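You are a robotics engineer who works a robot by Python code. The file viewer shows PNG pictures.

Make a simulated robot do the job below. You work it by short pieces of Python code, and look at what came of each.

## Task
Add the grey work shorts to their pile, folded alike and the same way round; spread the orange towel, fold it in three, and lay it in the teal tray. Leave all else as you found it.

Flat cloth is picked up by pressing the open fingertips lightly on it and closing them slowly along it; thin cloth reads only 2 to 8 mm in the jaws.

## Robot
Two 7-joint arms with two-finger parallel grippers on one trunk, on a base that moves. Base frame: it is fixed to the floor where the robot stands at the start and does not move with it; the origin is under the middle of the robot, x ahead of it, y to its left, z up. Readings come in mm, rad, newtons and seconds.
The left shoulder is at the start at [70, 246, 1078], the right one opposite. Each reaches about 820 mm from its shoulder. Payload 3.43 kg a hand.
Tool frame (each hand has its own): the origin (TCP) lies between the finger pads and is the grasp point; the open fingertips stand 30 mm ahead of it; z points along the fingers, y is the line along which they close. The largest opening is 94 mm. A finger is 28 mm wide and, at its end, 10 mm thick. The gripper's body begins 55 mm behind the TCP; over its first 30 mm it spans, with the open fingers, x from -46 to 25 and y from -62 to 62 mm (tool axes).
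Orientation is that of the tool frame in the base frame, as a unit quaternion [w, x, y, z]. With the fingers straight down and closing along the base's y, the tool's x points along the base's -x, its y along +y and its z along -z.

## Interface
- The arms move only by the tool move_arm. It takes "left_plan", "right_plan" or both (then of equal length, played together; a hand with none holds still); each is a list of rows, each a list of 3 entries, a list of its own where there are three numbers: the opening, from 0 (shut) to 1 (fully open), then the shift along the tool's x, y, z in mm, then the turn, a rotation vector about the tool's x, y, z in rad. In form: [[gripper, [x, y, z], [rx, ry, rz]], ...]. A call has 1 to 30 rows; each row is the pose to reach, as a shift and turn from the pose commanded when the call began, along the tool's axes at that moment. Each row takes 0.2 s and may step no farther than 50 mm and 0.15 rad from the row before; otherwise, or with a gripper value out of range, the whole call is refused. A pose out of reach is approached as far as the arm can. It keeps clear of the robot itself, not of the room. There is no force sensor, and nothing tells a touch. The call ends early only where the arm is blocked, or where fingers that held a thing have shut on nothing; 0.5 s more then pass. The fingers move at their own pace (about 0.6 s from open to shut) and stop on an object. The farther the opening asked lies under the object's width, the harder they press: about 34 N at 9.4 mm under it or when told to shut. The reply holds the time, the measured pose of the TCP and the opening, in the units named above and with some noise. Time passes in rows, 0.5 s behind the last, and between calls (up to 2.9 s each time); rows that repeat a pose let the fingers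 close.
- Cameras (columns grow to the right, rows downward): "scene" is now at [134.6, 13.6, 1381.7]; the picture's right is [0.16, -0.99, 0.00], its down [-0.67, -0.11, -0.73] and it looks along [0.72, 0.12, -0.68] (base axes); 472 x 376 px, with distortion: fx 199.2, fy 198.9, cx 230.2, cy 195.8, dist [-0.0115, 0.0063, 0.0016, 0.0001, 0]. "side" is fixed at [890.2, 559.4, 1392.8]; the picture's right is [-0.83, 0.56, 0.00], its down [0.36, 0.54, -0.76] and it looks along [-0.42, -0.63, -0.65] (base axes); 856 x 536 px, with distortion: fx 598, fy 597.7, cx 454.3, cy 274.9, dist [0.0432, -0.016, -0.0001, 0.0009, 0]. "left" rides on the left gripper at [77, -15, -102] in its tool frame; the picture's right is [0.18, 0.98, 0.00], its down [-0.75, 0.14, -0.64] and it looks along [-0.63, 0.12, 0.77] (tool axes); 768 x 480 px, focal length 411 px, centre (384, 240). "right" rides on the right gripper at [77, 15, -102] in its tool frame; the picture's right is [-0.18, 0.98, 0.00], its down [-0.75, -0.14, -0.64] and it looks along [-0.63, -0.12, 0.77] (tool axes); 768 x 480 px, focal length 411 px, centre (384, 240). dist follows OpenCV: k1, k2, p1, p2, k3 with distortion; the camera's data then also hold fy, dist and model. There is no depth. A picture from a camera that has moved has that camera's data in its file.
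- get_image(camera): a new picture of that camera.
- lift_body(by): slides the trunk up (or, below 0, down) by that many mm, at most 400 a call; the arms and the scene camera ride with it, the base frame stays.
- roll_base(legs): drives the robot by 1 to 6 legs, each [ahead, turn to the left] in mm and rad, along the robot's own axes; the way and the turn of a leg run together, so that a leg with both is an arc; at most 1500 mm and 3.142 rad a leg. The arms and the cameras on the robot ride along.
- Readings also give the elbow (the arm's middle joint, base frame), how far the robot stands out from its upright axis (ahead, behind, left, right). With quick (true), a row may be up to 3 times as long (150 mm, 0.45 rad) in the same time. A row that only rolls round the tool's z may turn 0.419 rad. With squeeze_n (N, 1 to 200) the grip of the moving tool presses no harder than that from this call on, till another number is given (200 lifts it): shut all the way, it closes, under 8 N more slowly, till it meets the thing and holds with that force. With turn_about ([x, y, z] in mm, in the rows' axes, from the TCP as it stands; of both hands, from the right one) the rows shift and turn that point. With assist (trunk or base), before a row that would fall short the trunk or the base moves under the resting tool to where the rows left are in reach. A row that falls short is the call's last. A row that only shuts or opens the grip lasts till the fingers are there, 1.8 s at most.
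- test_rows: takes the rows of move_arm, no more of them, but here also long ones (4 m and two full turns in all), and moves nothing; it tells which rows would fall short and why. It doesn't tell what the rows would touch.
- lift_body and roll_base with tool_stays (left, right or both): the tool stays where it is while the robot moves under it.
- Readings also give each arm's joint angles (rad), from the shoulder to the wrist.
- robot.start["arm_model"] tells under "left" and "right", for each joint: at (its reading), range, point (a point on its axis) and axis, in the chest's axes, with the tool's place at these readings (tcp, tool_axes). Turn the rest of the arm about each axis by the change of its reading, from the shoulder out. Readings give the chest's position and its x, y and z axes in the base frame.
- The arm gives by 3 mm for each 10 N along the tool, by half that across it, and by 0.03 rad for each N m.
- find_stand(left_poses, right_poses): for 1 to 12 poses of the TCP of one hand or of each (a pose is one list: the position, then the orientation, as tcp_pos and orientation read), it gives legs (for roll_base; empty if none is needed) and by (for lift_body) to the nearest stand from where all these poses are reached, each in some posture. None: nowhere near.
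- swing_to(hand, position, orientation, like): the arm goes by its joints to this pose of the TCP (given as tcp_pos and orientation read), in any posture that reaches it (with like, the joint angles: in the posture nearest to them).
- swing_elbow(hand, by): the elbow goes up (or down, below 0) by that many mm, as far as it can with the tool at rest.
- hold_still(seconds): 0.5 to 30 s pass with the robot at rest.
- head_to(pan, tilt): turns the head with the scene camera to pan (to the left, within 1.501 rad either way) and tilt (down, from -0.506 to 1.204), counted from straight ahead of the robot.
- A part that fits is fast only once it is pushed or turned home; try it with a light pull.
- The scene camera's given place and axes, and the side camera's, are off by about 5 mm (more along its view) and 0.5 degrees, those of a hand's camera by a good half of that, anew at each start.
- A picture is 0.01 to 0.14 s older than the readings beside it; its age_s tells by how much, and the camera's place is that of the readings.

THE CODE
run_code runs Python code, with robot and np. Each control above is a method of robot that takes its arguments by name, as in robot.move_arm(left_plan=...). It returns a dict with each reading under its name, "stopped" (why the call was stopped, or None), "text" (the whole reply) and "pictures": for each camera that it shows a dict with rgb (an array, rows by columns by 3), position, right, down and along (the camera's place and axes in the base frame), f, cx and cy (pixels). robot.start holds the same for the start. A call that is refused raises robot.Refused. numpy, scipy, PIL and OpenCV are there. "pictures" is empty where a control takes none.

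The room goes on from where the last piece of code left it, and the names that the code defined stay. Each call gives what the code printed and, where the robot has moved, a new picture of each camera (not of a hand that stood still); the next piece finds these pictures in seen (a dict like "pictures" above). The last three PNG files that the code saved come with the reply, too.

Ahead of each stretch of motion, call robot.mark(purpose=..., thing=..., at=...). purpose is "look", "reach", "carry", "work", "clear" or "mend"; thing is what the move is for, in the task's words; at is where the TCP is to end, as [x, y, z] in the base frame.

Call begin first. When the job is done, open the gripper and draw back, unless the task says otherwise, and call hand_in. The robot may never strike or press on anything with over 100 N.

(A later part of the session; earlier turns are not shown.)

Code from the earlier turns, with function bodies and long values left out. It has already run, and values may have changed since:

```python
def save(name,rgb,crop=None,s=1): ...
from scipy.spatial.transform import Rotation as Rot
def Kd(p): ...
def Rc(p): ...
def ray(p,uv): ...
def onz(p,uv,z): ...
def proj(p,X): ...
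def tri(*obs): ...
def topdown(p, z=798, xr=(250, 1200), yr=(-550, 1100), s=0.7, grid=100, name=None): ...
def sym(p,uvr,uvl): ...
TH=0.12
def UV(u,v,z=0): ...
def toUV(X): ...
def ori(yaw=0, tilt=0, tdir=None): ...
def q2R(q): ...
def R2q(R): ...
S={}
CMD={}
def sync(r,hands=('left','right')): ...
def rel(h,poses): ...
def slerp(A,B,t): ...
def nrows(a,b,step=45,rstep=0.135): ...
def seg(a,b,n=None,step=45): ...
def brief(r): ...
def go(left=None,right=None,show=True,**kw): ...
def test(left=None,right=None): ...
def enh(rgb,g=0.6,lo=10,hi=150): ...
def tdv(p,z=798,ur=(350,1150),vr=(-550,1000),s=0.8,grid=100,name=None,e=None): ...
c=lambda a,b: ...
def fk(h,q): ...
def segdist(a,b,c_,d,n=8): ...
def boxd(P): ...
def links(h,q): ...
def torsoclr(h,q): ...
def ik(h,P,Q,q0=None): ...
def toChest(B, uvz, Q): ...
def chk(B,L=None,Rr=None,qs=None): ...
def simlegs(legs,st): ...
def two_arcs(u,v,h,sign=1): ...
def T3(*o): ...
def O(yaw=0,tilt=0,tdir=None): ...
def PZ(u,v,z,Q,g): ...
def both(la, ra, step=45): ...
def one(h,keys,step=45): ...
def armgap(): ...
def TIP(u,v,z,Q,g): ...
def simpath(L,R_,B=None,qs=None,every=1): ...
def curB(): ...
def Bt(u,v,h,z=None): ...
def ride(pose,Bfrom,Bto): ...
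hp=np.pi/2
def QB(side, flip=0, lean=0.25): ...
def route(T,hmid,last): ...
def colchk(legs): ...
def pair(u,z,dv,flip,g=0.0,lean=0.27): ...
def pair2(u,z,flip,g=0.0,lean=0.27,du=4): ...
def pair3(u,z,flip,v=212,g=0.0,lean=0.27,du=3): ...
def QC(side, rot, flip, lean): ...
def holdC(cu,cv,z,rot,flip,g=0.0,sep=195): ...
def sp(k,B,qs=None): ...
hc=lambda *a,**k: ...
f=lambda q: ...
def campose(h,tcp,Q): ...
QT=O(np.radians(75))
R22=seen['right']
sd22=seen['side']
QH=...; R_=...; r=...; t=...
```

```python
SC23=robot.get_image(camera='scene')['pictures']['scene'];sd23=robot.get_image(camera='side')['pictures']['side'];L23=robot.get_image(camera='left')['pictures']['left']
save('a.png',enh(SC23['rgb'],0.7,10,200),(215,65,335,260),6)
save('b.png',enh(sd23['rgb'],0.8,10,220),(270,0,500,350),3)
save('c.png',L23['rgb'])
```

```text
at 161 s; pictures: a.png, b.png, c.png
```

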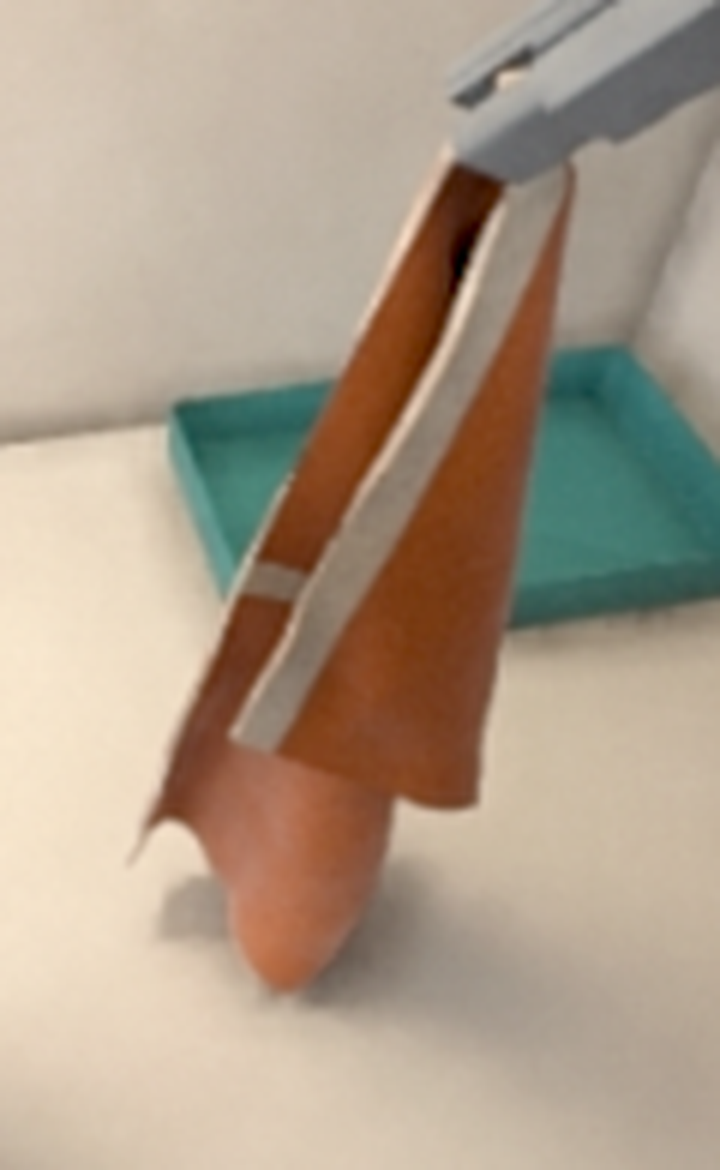

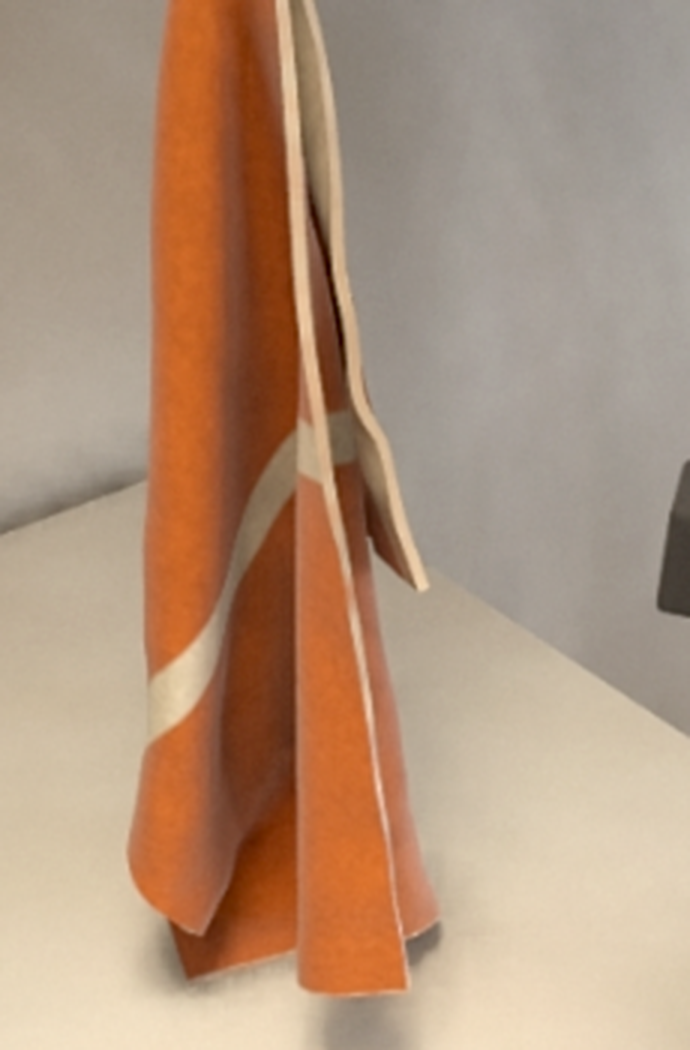

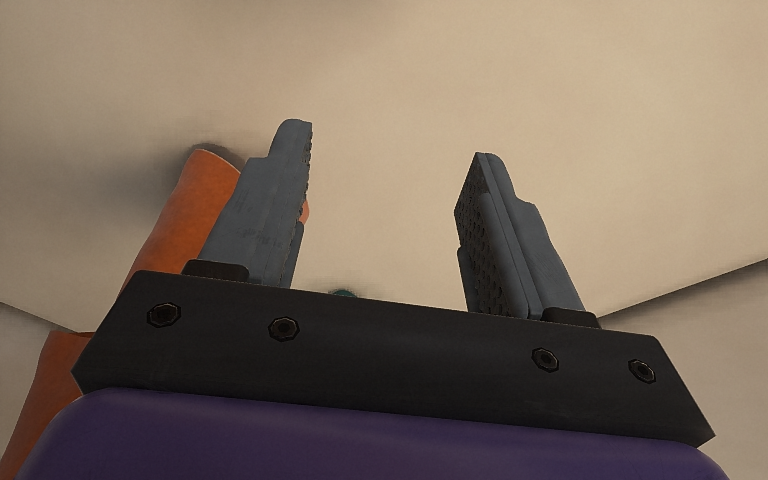

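```python
SC24=robot.get_image(camera='scene')['pictures']['scene'];sd24=robot.get_image(camera='side')['pictures']['side']
a=np.hstack([enh(p['rgb'],0.7,10,200)[130:245,225:305] for p in(SC23,SC24)]);save('a.png',a,None,8)
a=np.hstack([enh(p['rgb'],0.8,10,220)[100:340,340:450] for p in(sd23,sd24)]);save('b.png',a,None,4.5)
print('N2',T3((SC23,(253.5,187.3)),(sd23,(411.5,196))))
print('long-edge corner',T3((SC23,(236.5,208.7)),(sd23,(406,330))))
print('stripe at edge',T3((SC23,(255.5,161)),(sd23,(377,148))))
print('band kink',T3((SC23,(264,170)),(sd23,(392,140))))
```

```text
N2 (array([ 613.1,  -21.3, 1020.5]), [4.6, 4.6])
long-edge corner (array([656.5,  10.6, 856.1]), [4.5, 4.5])
stripe at edge (array([ 644.6,  -30.6, 1086.8]), [1.8, 1.8])
band kink (array([ 616.2,  -44. , 1081.2]), [2.2, 2.2])
at 164 s; pictures: a.png, b.png
```

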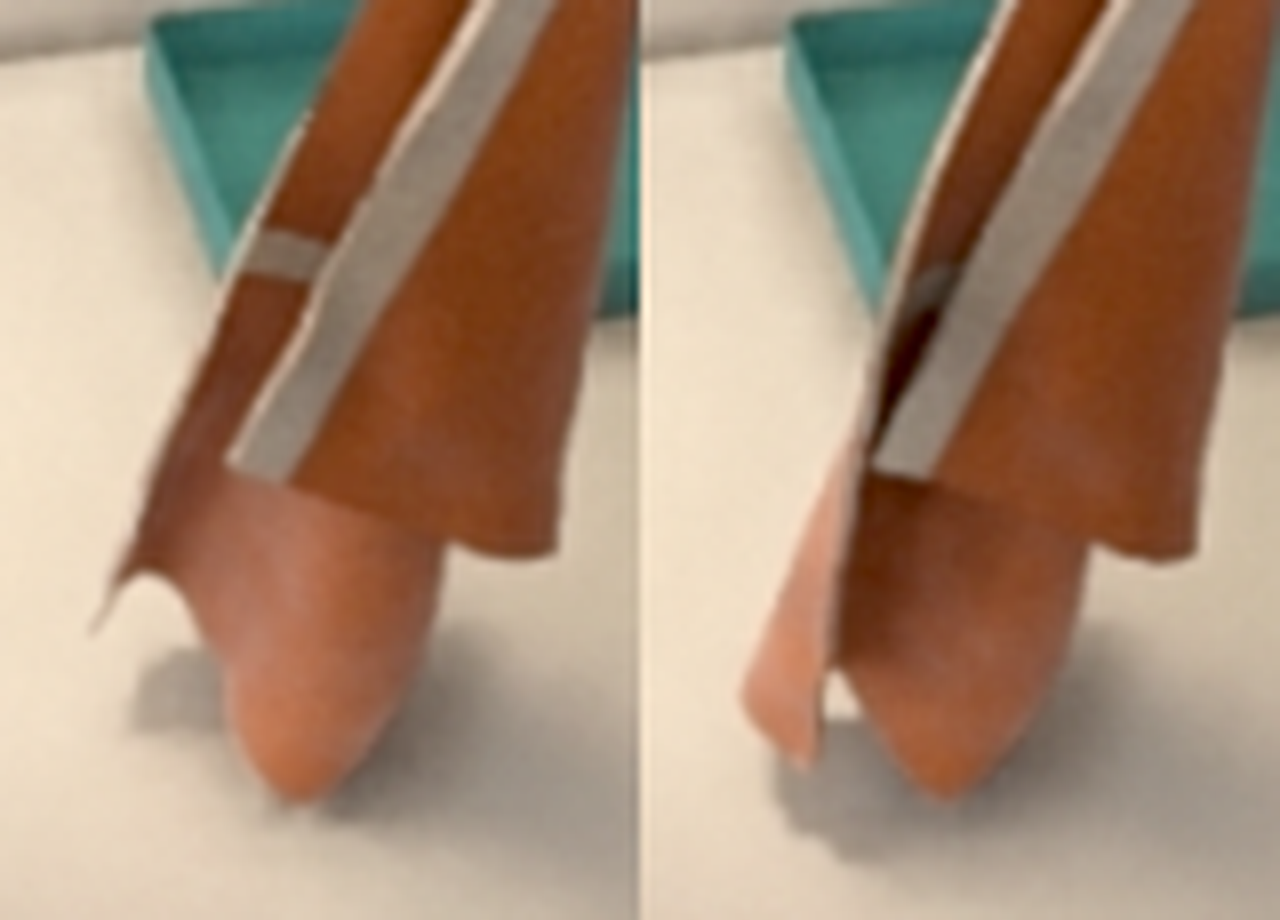

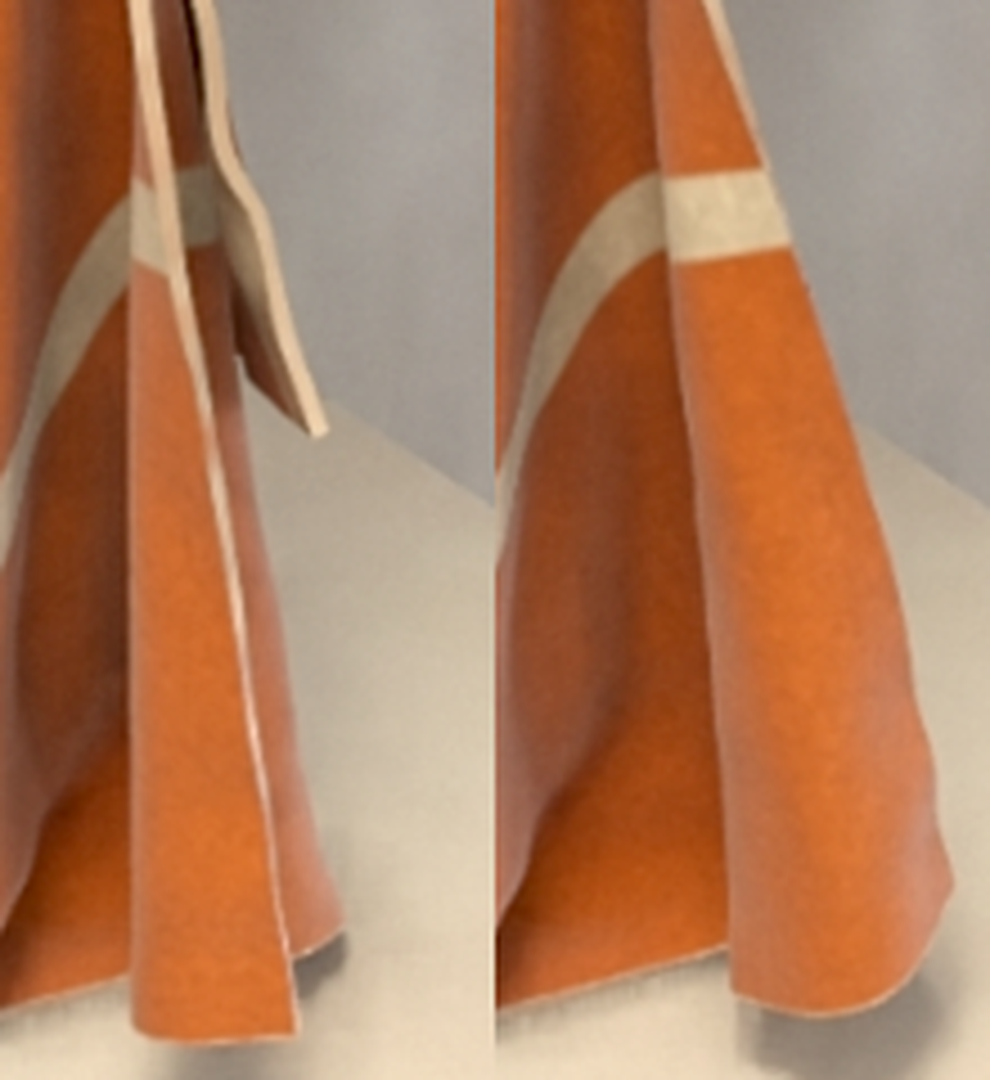

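```python
print(toUV(onz(SC24,(260.5,189.5),1018)),toUV(onz(SC24,(281,197.5),1008)),toUV(onz(SC24,(294,199),1005)))
hd=np.radians(-100)
QG=O(hd,1.45)
L=one('left',[TIP(624,48,1044,QG,0.35)])
t=robot.test_rows(left_plan=rel('left',L));print(t['text']);qs=simpath(L,None,every=3)
if t['text'].startswith('every'):
    robot.mark(purpose="reach",thing="orange towel, second corner",at=[float(x) for x in UV(613,-22,1042)])
    r=go(left=L)
```

```text
[ 607.8  -42.3 1018. ] [ 578.8  -90.8 1008. ] [ 569.3 -123.9 1005. ]
every row is in reach
0 l [ 392.  147. -108.] e0 clr169 cam192 q[ 2.1  1.   1.3  2.3 -0.9 -1.6  1. ] gap 318
3 l [ 404.  130. -105.] e0 clr178 cam207 q[ 2.   1.2  1.4  2.4 -1.1 -1.2  0.6] gap 359
6 l [ 415.  112. -103.] e0 clr183 cam230 q[ 1.8  1.3  1.4  2.4 -1.1 -0.8  0.1] gap 370
9 l [ 426.   95. -101.] e0 clr183 cam261 q[ 1.4  1.3  1.6  2.3 -0.6 -0.5 -0.8] gap 373
11 l [433.  83. -99.] e0 clr179 cam285 q[ 1.1  1.3  1.8  2.2 -0.2 -0.6 -1.4] gap 375
t 169.9 stopped None
  left uv [ 628.4   77.2 1047.7] open 33.1 q [1.237, 1.251, 1.693, 2.161, -0.11, -0.613, -1.405] elb [ 518.2  564.  1112. ]
  right uv [ 603.9  -83.1 1292.7] open 5.4 q [2.365, 0.86, 1.497, 1.826, -0.562, -1.403, -0.398] elb [ 268.5 -362.7 1296. ]
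  base [177.5, 150.2, -0.187] chest [174.2, 151.2, 1147.1]
at 170 s; pictures: scene, left, side
```

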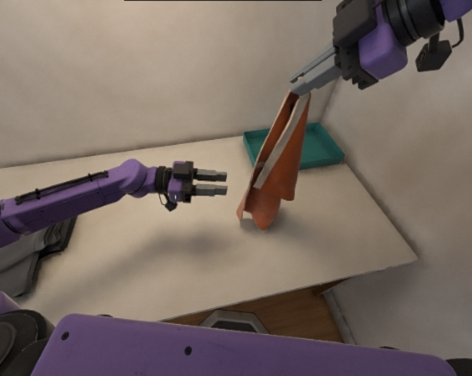

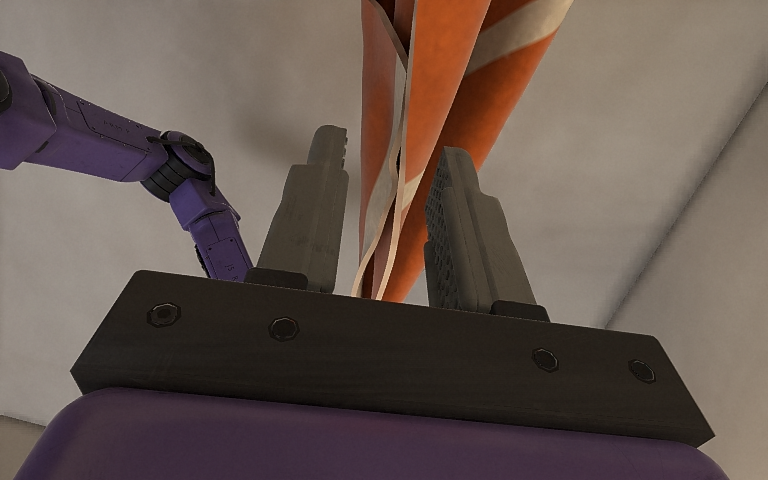

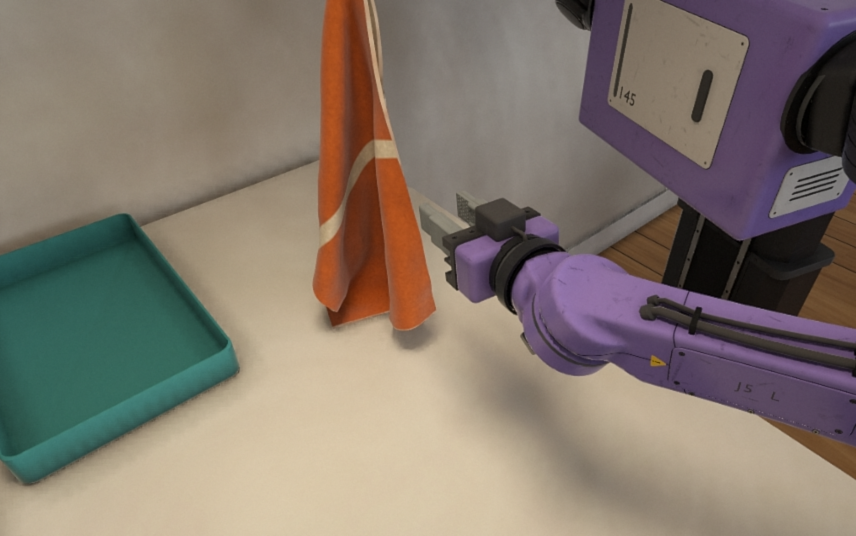

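```python
Ls=[];
for i in range(4):
    x=robot.get_image(camera='left');Ls.append(x['pictures']['left']);print(x.get('t'))
SC25=robot.get_image(camera='scene')['pictures']['scene'];sd25=robot.get_image(camera='side')['pictures']['side']
a=np.hstack([enh(p['rgb'],0.7,10,200)[0:300,340:470] for p in [seen['left']]+Ls]);save('a.png',a,None,2.4)
save('b.png',enh(SC25['rgb'],0.7,10,200),(200,80,320,245),6)
save('c.png',enh(sd25['rgb'],0.8,10,220),(300,60,480,350),3.4)
```

```text
None
None
None
None
at 171 s; pictures: a.png, b.png, c.png
```

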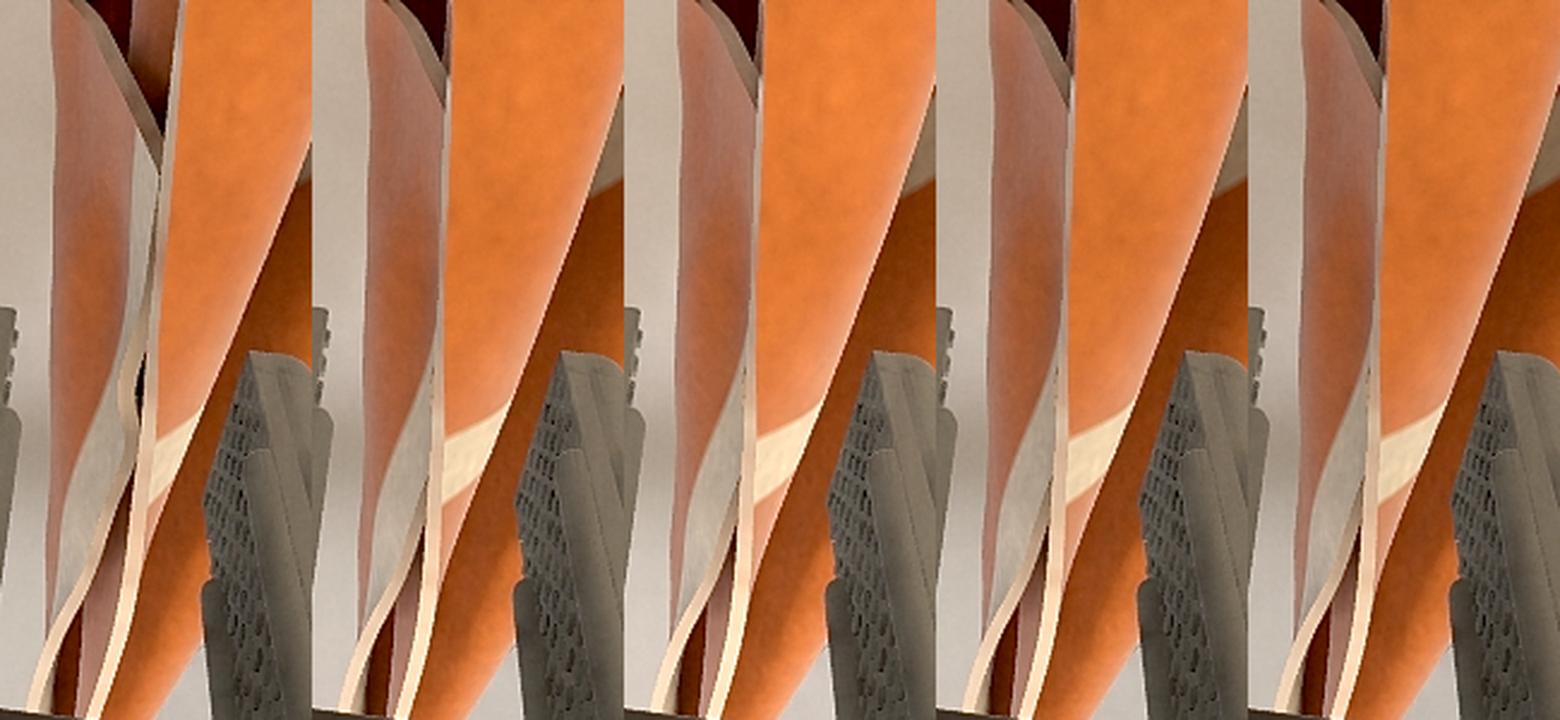

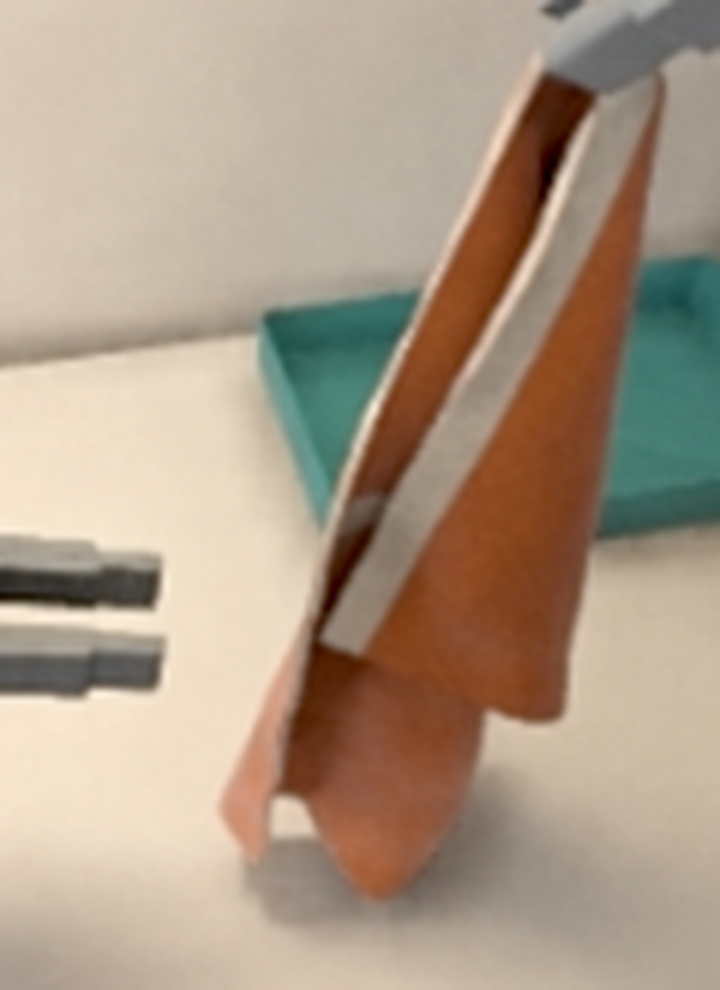

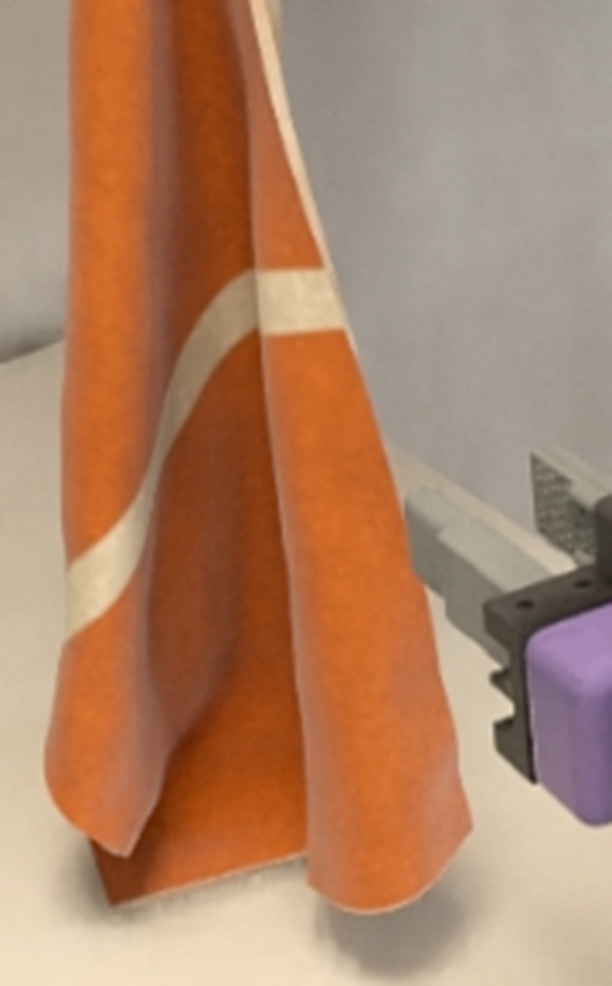

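```python
R_=one('right',[TIP(595,-72,1205,QH,0),TIP(505,-72,1172,QH,0)],step=22)
a=CMD['left'];L=seg(a,TIP(600,85,1000,QG,0.4),3);L+=seg(L[-1],TIP(510,65,950,QG,0.4),len(R_)-3)
t=robot.test_rows(left_plan=rel('left',L),right_plan=rel('right',R_));print(t['text']);qs=simpath(L,R_,every=4)
if t['text'].startswith('every'):
    robot.mark(purpose="work",thing="orange towel, let the long side trail",at=[float(x) for x in R_[-1][0]])
    r=go(L,R_)
```

```text
every row is in reach
0 l [ 422.   92. -114.] e0 clr181 cam275 q[ 1.2  1.3  1.7  2.2 -0.1 -0.6 -1.5] | r [452. -80. 129.] e0 clr159 cam319 q[ 2.3  0.9  1.5  1.9 -0.6 -1.4 -0.4] gap 378
4 l [ 373.   95. -160.] e0 clr184 cam233 q[ 1.   1.4  1.7  2.3  0.  -0.6 -1.8] | r [418. -92.  73.] e0 clr169 cam283 q[ 2.3  1.1  1.5  2.1 -0.7 -1.3 -0.4] gap 384
8 l [ 320.   65. -193.] e0 clr184 cam191 q[ 0.9  1.4  1.6  2.4  0.  -0.4 -2. ] | r [ 349. -114.   47.] e0 clr180 cam223 q[ 2.4  1.3  1.5  2.4 -0.7 -1.3 -0.3] gap 381
t 173.0 stopped None
  left uv [514.5  94.1 953.7] open 36.0 q [0.808, 1.361, 1.689, 2.407, -0.037, -0.408, -1.983] elb [ 476.8  588.1 1089. ]
  right uv [ 489.3  -84.8 1194.1] open 5.4 q [2.436, 1.281, 1.431, 2.417, -0.679, -1.292, -0.276] elb [ 176.7 -406.1 1230. ]
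  base [177.5, 150.2, -0.187] chest [174.5, 151.2, 1147.7]
at 173 s; pictures: scene, right, left, side
```

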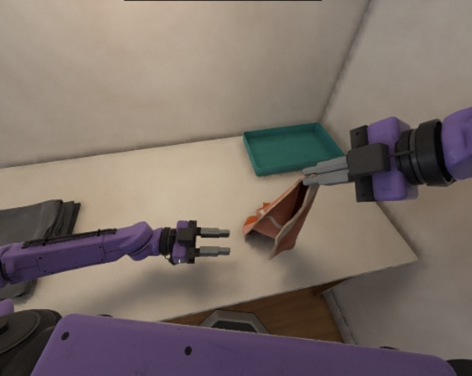

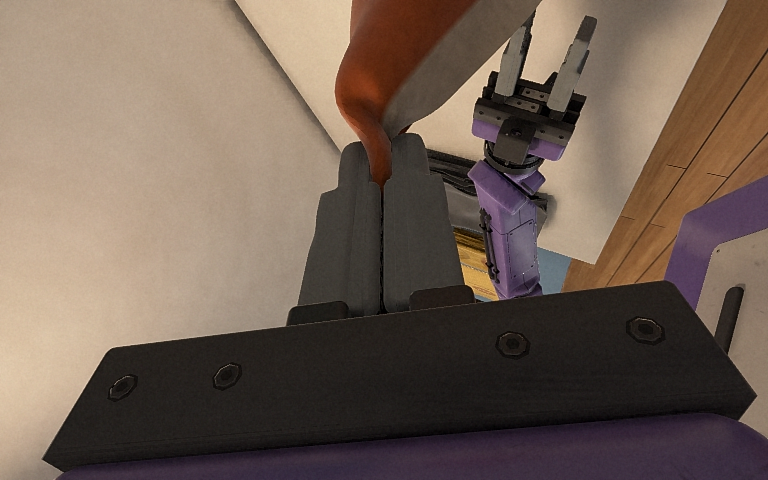

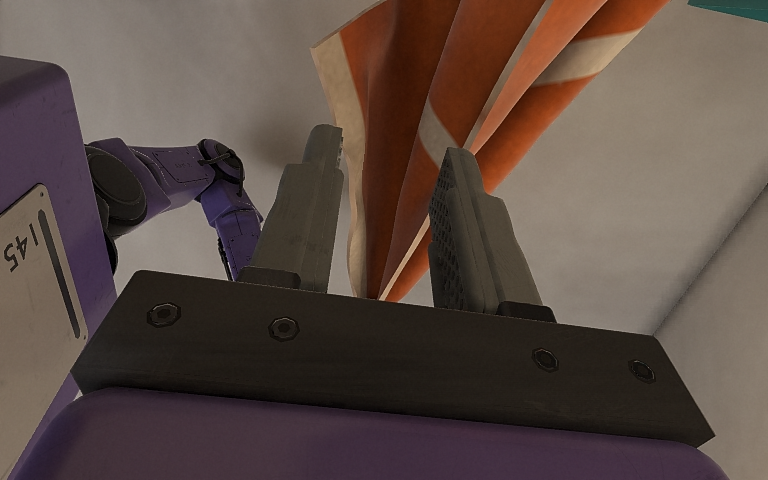

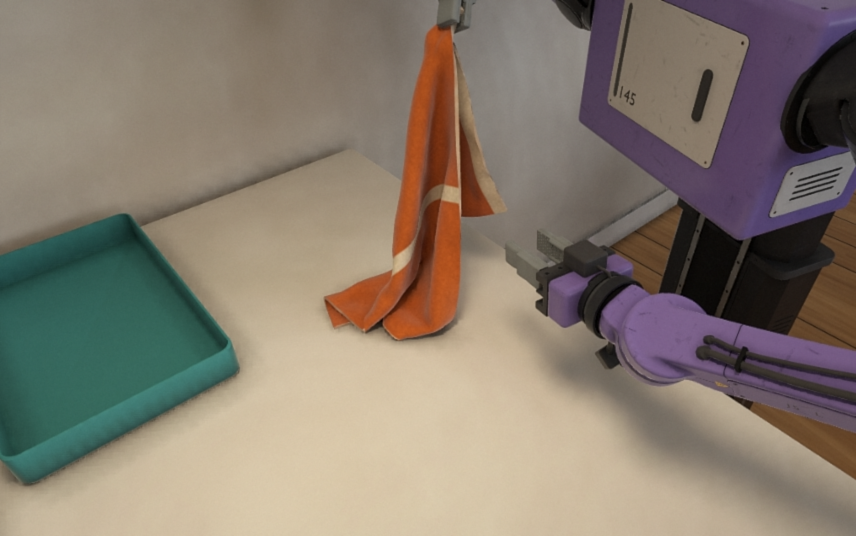

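```python
def pics(*cs): return [robot.get_image(camera=c)['pictures'][c] for c in cs]
L26,sd26,SC26=pics('left','side','scene')
save('a.png',enh(L26['rgb'],0.7,10,200),(260,0,520,200),4)
save('b.png',enh(sd26['rgb'],0.8,10,220),(420,120,560,260),7)
save('c.png',enh(SC26['rgb'],0.7,10,200),(200,170,320,275),8)
```

```text
at 176 s; pictures: a.png, b.png, c.png
```

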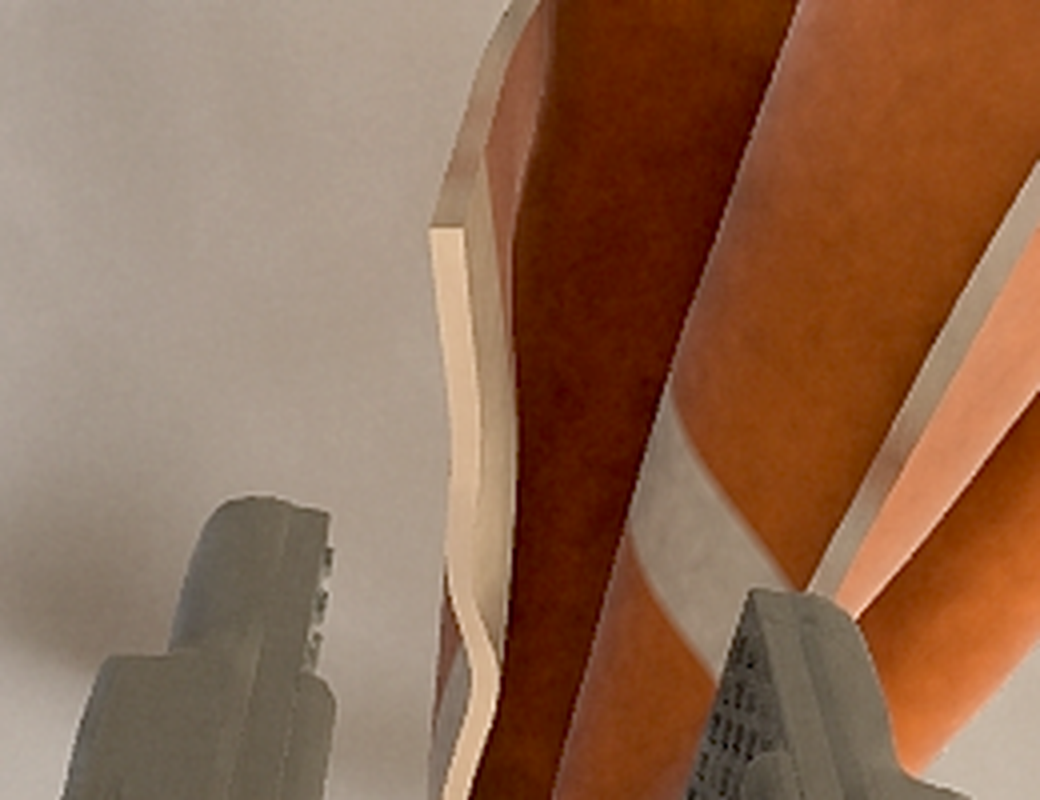

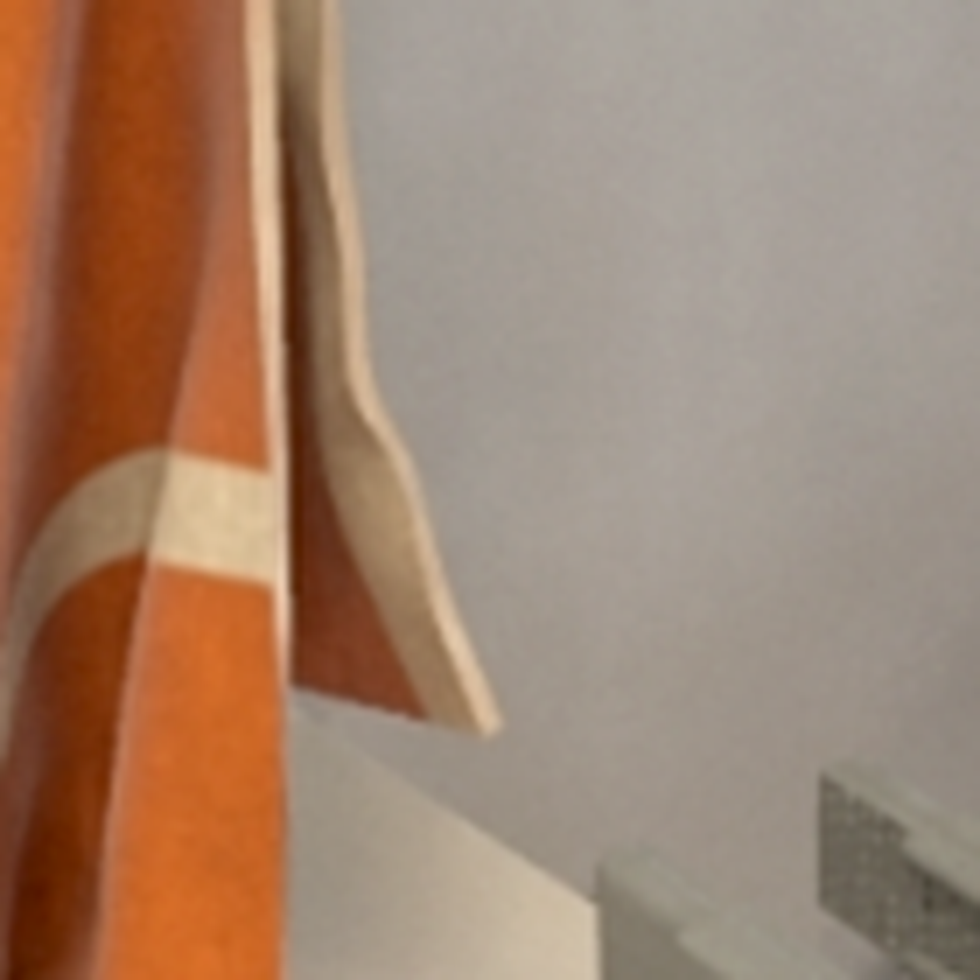

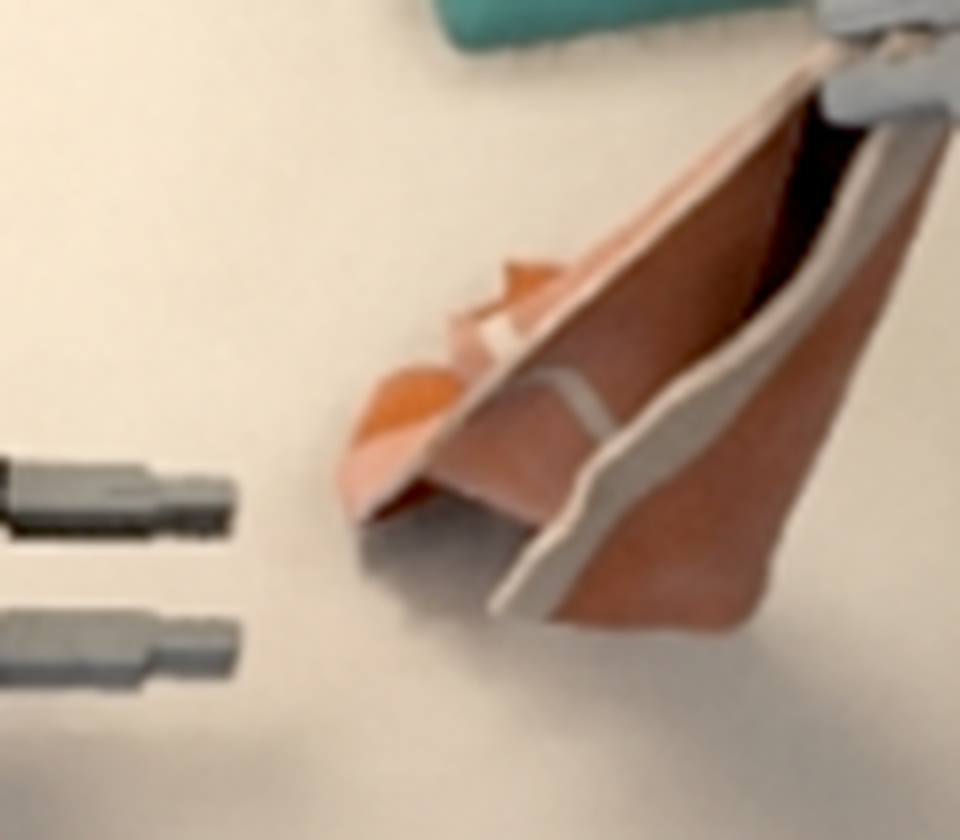

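```python
print('N2',T3((L26,(371.7,57)),(sd26,(490,224.7))),T3((L26,(371.7,57)),(SC26,(261.8,246.3))))
print('band end',T3((L26,(378,37)),(sd26,(481,222.5))))
print('kink',T3((L26,(382,172)),(sd26,(472,178))))
L27,sd27=pics('left','side')
save('a.png',np.hstack([enh(p['rgb'],0.7,10,200)[0:200,260:520] for p in(L26,L27)]),None,2.5)
save('b.png',np.hstack([enh(p['rgb'],0.7,10,200)[120:260,420:560] for p in(sd26,sd27)]),None,4)
```

```text
N2 (array([487.6, -12.7, 923.1]), [0.6, 0.6]) (array([487.6, -22.3, 925.6]), [2.0, 2.0])
band end (array([486.3, -31.4, 915.9]), [0.5, 0.5])
kink (array([501.7, -34.9, 990.6]), [0.5, 0.5])
at 177 s; pictures: a.png, b.png
```

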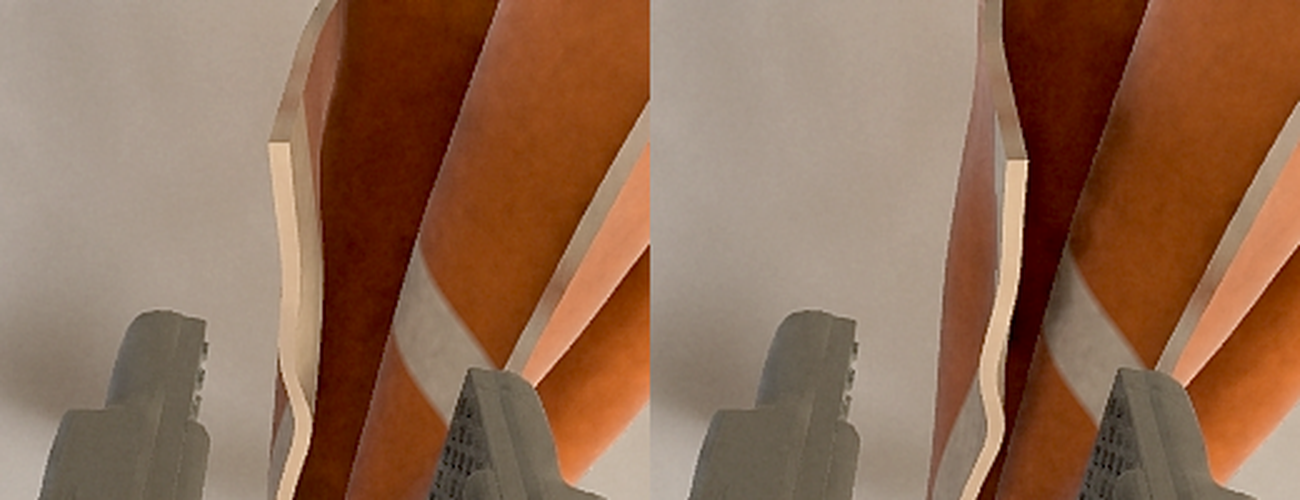

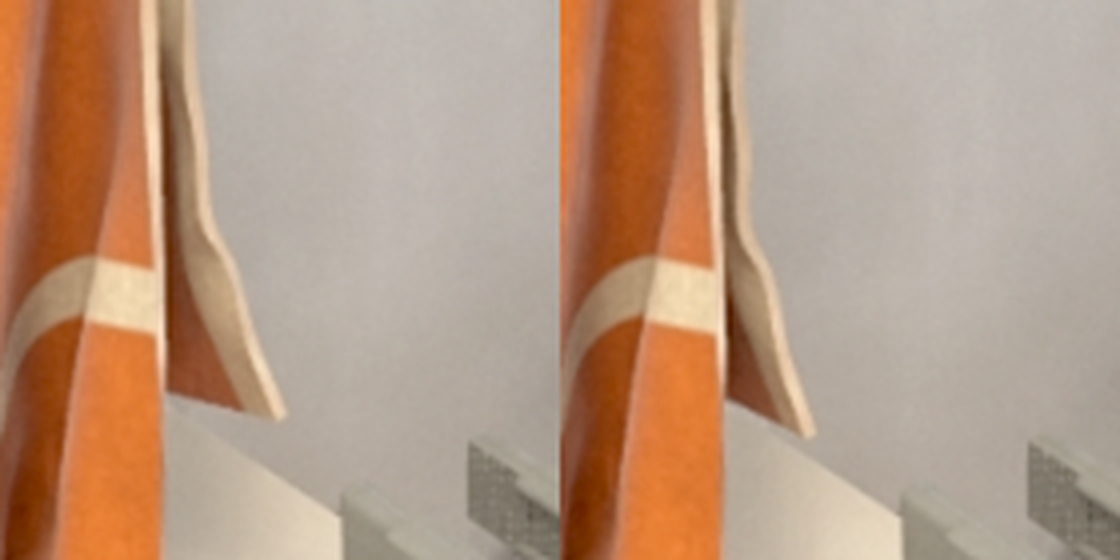

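```python
L=one('left',[TIP(503,15,942,QG,0.62),TIP(493,-48,937,QG,0.62)],step=26)
L+=seg(L[-1],TIP(493,-48,937,QG,0.0),4);L+=[L[-1]]
t=robot.test_rows(left_plan=rel('left',L));print(t['text'])
if t['text'].startswith('every'):
    robot.mark(purpose="reach",thing="orange towel, second corner",at=[float(x) for x in L[-1][0]])
    r=go(left=L)
```

```text
every row is in reach
t 179.3 stopped None
  left uv [497.7 -19.2 941. ] open 5.4 q [0.953, 0.906, 1.545, 2.255, -0.218, -0.058, -1.957] elb [ 549.2  494.8 1030. ]
  right uv [ 489.1  -84.8 1194.1] open 5.4 q [2.436, 1.281, 1.429, 2.417, -0.679, -1.29, -0.276] elb [ 176.7 -406.1 1230. ]
  base [177.5, 150.2, -0.187] chest [174.2, 151.2, 1147.7]
at 179 s; pictures: scene, left, side
```

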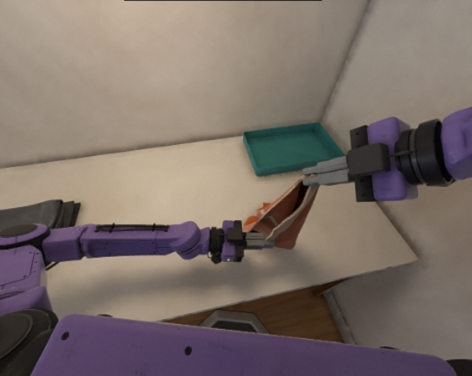

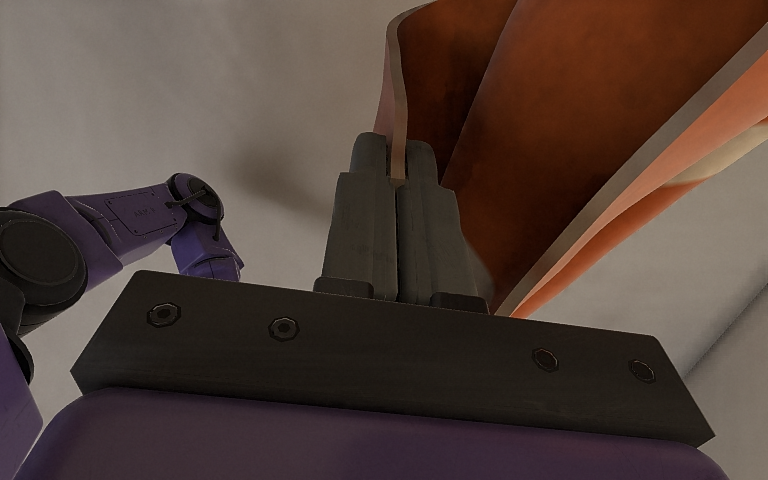

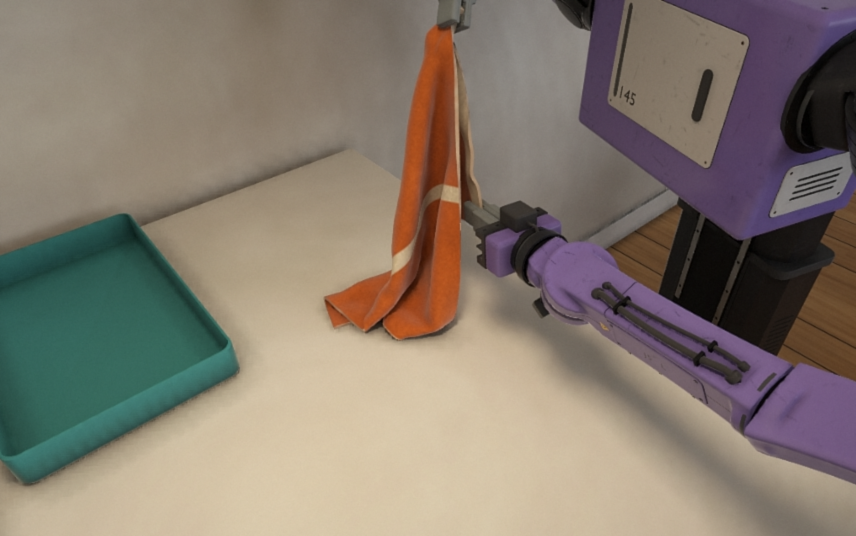

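```python
def tipof(p): return toUV(p[0]+p[1].apply([0,0,30]))
hb=S['robot x, y, heading'][2]-TH;bu,bv,_=toUV([S['robot x, y, heading'][0],S['robot x, y, heading'][1],0])
def RB(f,l): return bu+f*np.cos(hb)-l*np.sin(hb),bv+f*np.sin(hb)+l*np.cos(hb)
def QF(yaw,flip,h=0.0,lean=0.0,leandir=0.0):
    # yaw, then lean toward heading leandir, then flip toward heading h
    return Rot.from_rotvec(UV(np.sin(h),-np.cos(h))*flip)*O(yaw+h,lean,leandir+h)
n=24;L=[];R_=[]
r0_=tipof(CMD['right']);l0_=tipof(CMD['left']);r1_=np.r_[RB(530,-118),1290]
d0=l0_-r0_;rad0=np.linalg.norm(d0);d1=np.array([-np.sin(hb),np.cos(hb),0])
ang=np.arccos(d0@d1/rad0)
QLf=QF(-hp,0.8,hb,0.15,-hp);QL0=CMD['left'][1]
for t in np.arange(1,n+1)/n:
    pr=r0_+(r1_-r0_)*t
    dd=(np.sin((1-t)*ang)*d0/rad0+np.sin(t*ang)*d1)/np.sin(ang)
    pl_=pr+dd*(rad0-14*np.sin(np.pi*t))
    yaw=hp+(hb-1.0-hp)*t
    R_.append(TIP(*pr,O(yaw,0.75,0.7+(hb-0.7)*t),0));L.append(TIP(*pl_,slerp(QL0,QLf,t),0))
print(rad0,max((R_[i][1].inv()*R_[i+1][1]).magnitude() for i in range(n-1)),max(np.linalg.norm(L[i][0]-L[i+1][0]) for i in range(n-1)))
t=robot.test_rows(left_plan=rel('left',L),right_plan=rel('right',R_));print(t['text']);qs=simpath(L,R_,every=3)
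```

```text
236.5269540665503 0.11234970458219859 20.693078868262806
every row is in reach
0 l [ 344.  -35. -197.] e0 clr164 cam212 q[ 1.1  1.   1.5  2.3 -0.2 -0.  -1.9] | r [ 356. -115.   51.] e0 clr179 cam218 q[ 2.5  1.3  1.4  2.4 -0.7 -1.3 -0.2] gap 324
3 l [ 365.    2. -163.] e0 clr170 cam216 q[ 1.7  1.   1.1  2.4 -0.1  0.1 -1.9] | r [ 375. -116.   66.] e0 clr176 cam204 q[ 2.5  1.2  1.4  2.3 -0.7 -1.3  0.2] gap 320
6 l [ 386.   34. -124.] e0 clr167 cam230 q[ 2.3  1.   0.7  2.5  0.   0.  -1.8] | r [ 395. -117.   81.] e0 clr173 cam191 q[ 2.6  1.1  1.3  2.3 -0.8 -1.3  0.6] gap 313
9 l [408.  61. -80.] e0 clr157 cam248 q[ 2.8  0.8  0.4  2.4  0.1 -0.1 -1.7] | r [ 415. -117.   95.] e0 clr168 cam186 q[ 2.7  1.   1.2  2.2 -0.8 -1.3  0.9] gap 305
12 l [429.  84. -33.] e0 clr156 cam266 q[ 2.9  0.8  0.5  2.4 -0.7 -0.3 -0.7] | r [ 436. -118.  110.] e0 clr161 cam194 q[ 2.7  0.9  1.2  2.1 -0.8 -1.3  1.2] gap 295
15 l [451. 102.  16.] e0 clr159 cam283 q[ 2.9  0.9  0.6  2.3 -0.9 -0.6 -0.4] | r [ 456. -118.  125.] e0 clr154 cam215 q[ 2.8  0.8  1.1  2.  -0.8 -1.4  1.6] gap 284
18 l [474. 115.  69.] e0 clr154 cam299 q[ 2.9  0.8  0.7  2.1 -0.8 -0.9 -0.3] | r [ 477. -118.  140.] e0 clr145 cam247 q[ 2.8  0.7  1.   1.9 -0.8 -1.4  1.9] gap 272
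21 l [497. 122. 125.] e0 clr144 cam318 q[ 2.9  0.7  0.8  1.9 -0.8 -1.1 -0.3] | r [ 499. -118.  154.] e0 clr134 cam289 q[ 2.9  0.6  1.   1.8 -0.7 -1.4  2.2] gap 259
23 l [512. 123. 163.] e0 clr135 cam338 q[ 2.9  0.6  0.8  1.8 -0.7 -1.2 -0.3] | r [ 513. -118.  164.] e0 clr126 cam320 q[ 2.9  0.5  0.9  1.7 -0.7 -1.4  2.4] gap 249
at 180 s; pictures: scene, side
```

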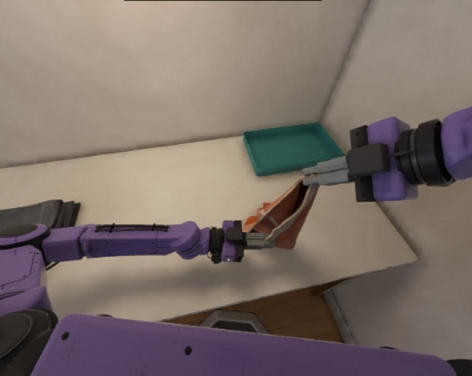

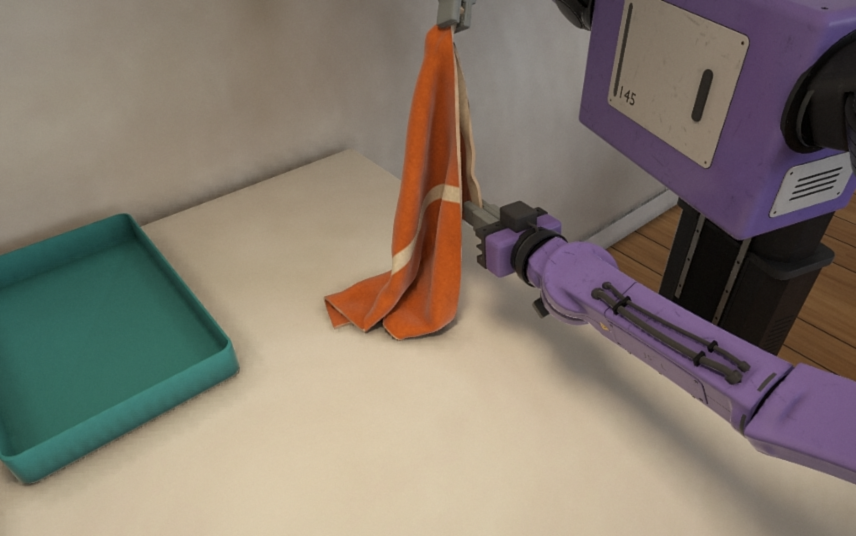

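```python
robot.mark(purpose="work",thing="orange towel, spread between both hands",at=[float(x) for x in L[-1][0]])
r=go(L,R_)
```

```text
t 185.5 stopped None
  left uv [ 715.3   90.7 1311.4] open 5.4 q [2.737, 0.677, 1.094, 1.796, -0.867, -1.356, -0.206] elb [ 481.2  465.7 1365. ]
  right uv [ 644.  -138.2 1312.9] open 4.7 q [2.738, 0.574, 1.094, 1.721, -0.803, -1.543, 2.475] elb [ 253.2 -289.4 1379. ]
  base [177.5, 150.2, -0.187] chest [174.2, 151.1, 1147.9]
at 186 s; pictures: scene, right, left, side
```

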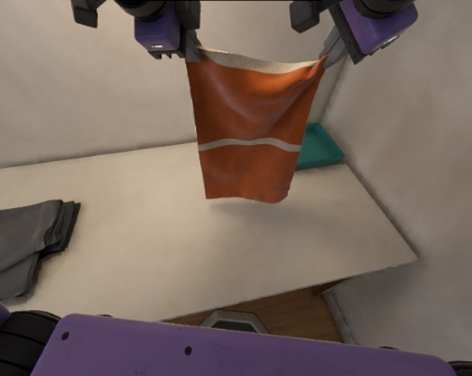

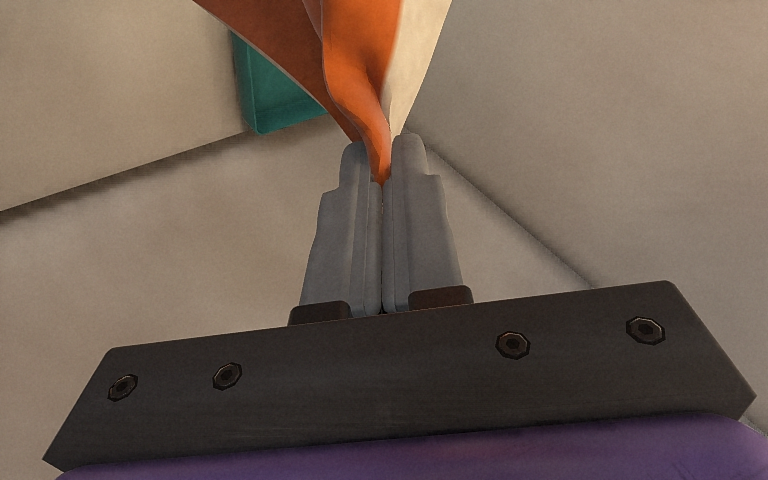

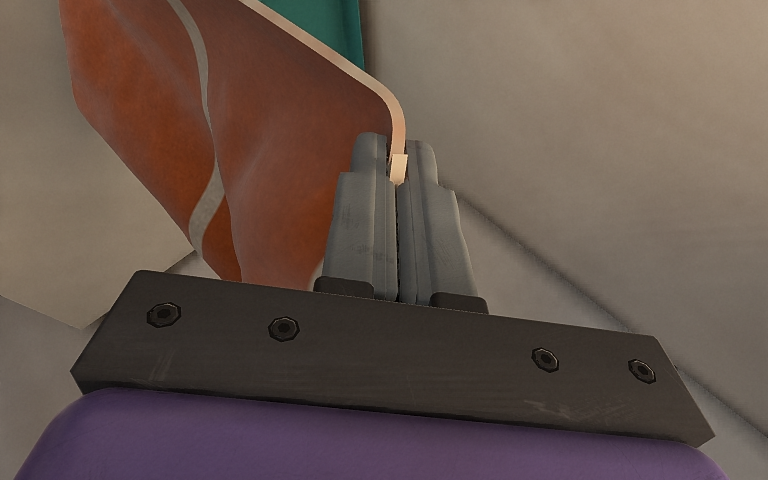

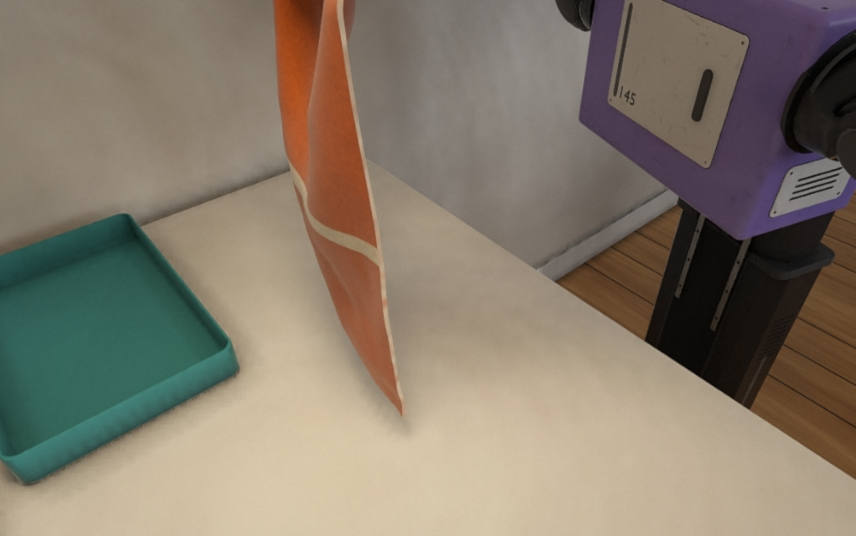

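```python
robot.mark(purpose="work",thing="orange towel, spread on the table",at=[float(x) for x in UV(470,144,840)])
r=robot.roll_base(legs=[[-105,float(-hb)]]);sync(r);brief(r)
print(tipof(CMD['left']),tipof(CMD['right']))
```

```text
t 187.9 stopped None
  left uv [ 600.   267.2 1310.3] open 5.4 q [2.737, 0.679, 1.091, 1.799, -0.869, -1.353, -0.206] elb [ 263.2  553.5 1365. ]
  right uv [ 601.6   26.9 1311.9] open 4.7 q [2.74, 0.576, 1.091, 1.723, -0.801, -1.541, 2.473] elb [ 274.8 -235.6 1379. ]
  base [73.1, 153.0, 0.124] chest [70.8, 153.9, 1147.9]
[ 621.3  262.7 1289.6] [ 622.1   26.9 1290. ]
at 188 s; pictures: scene, right, left, side
```

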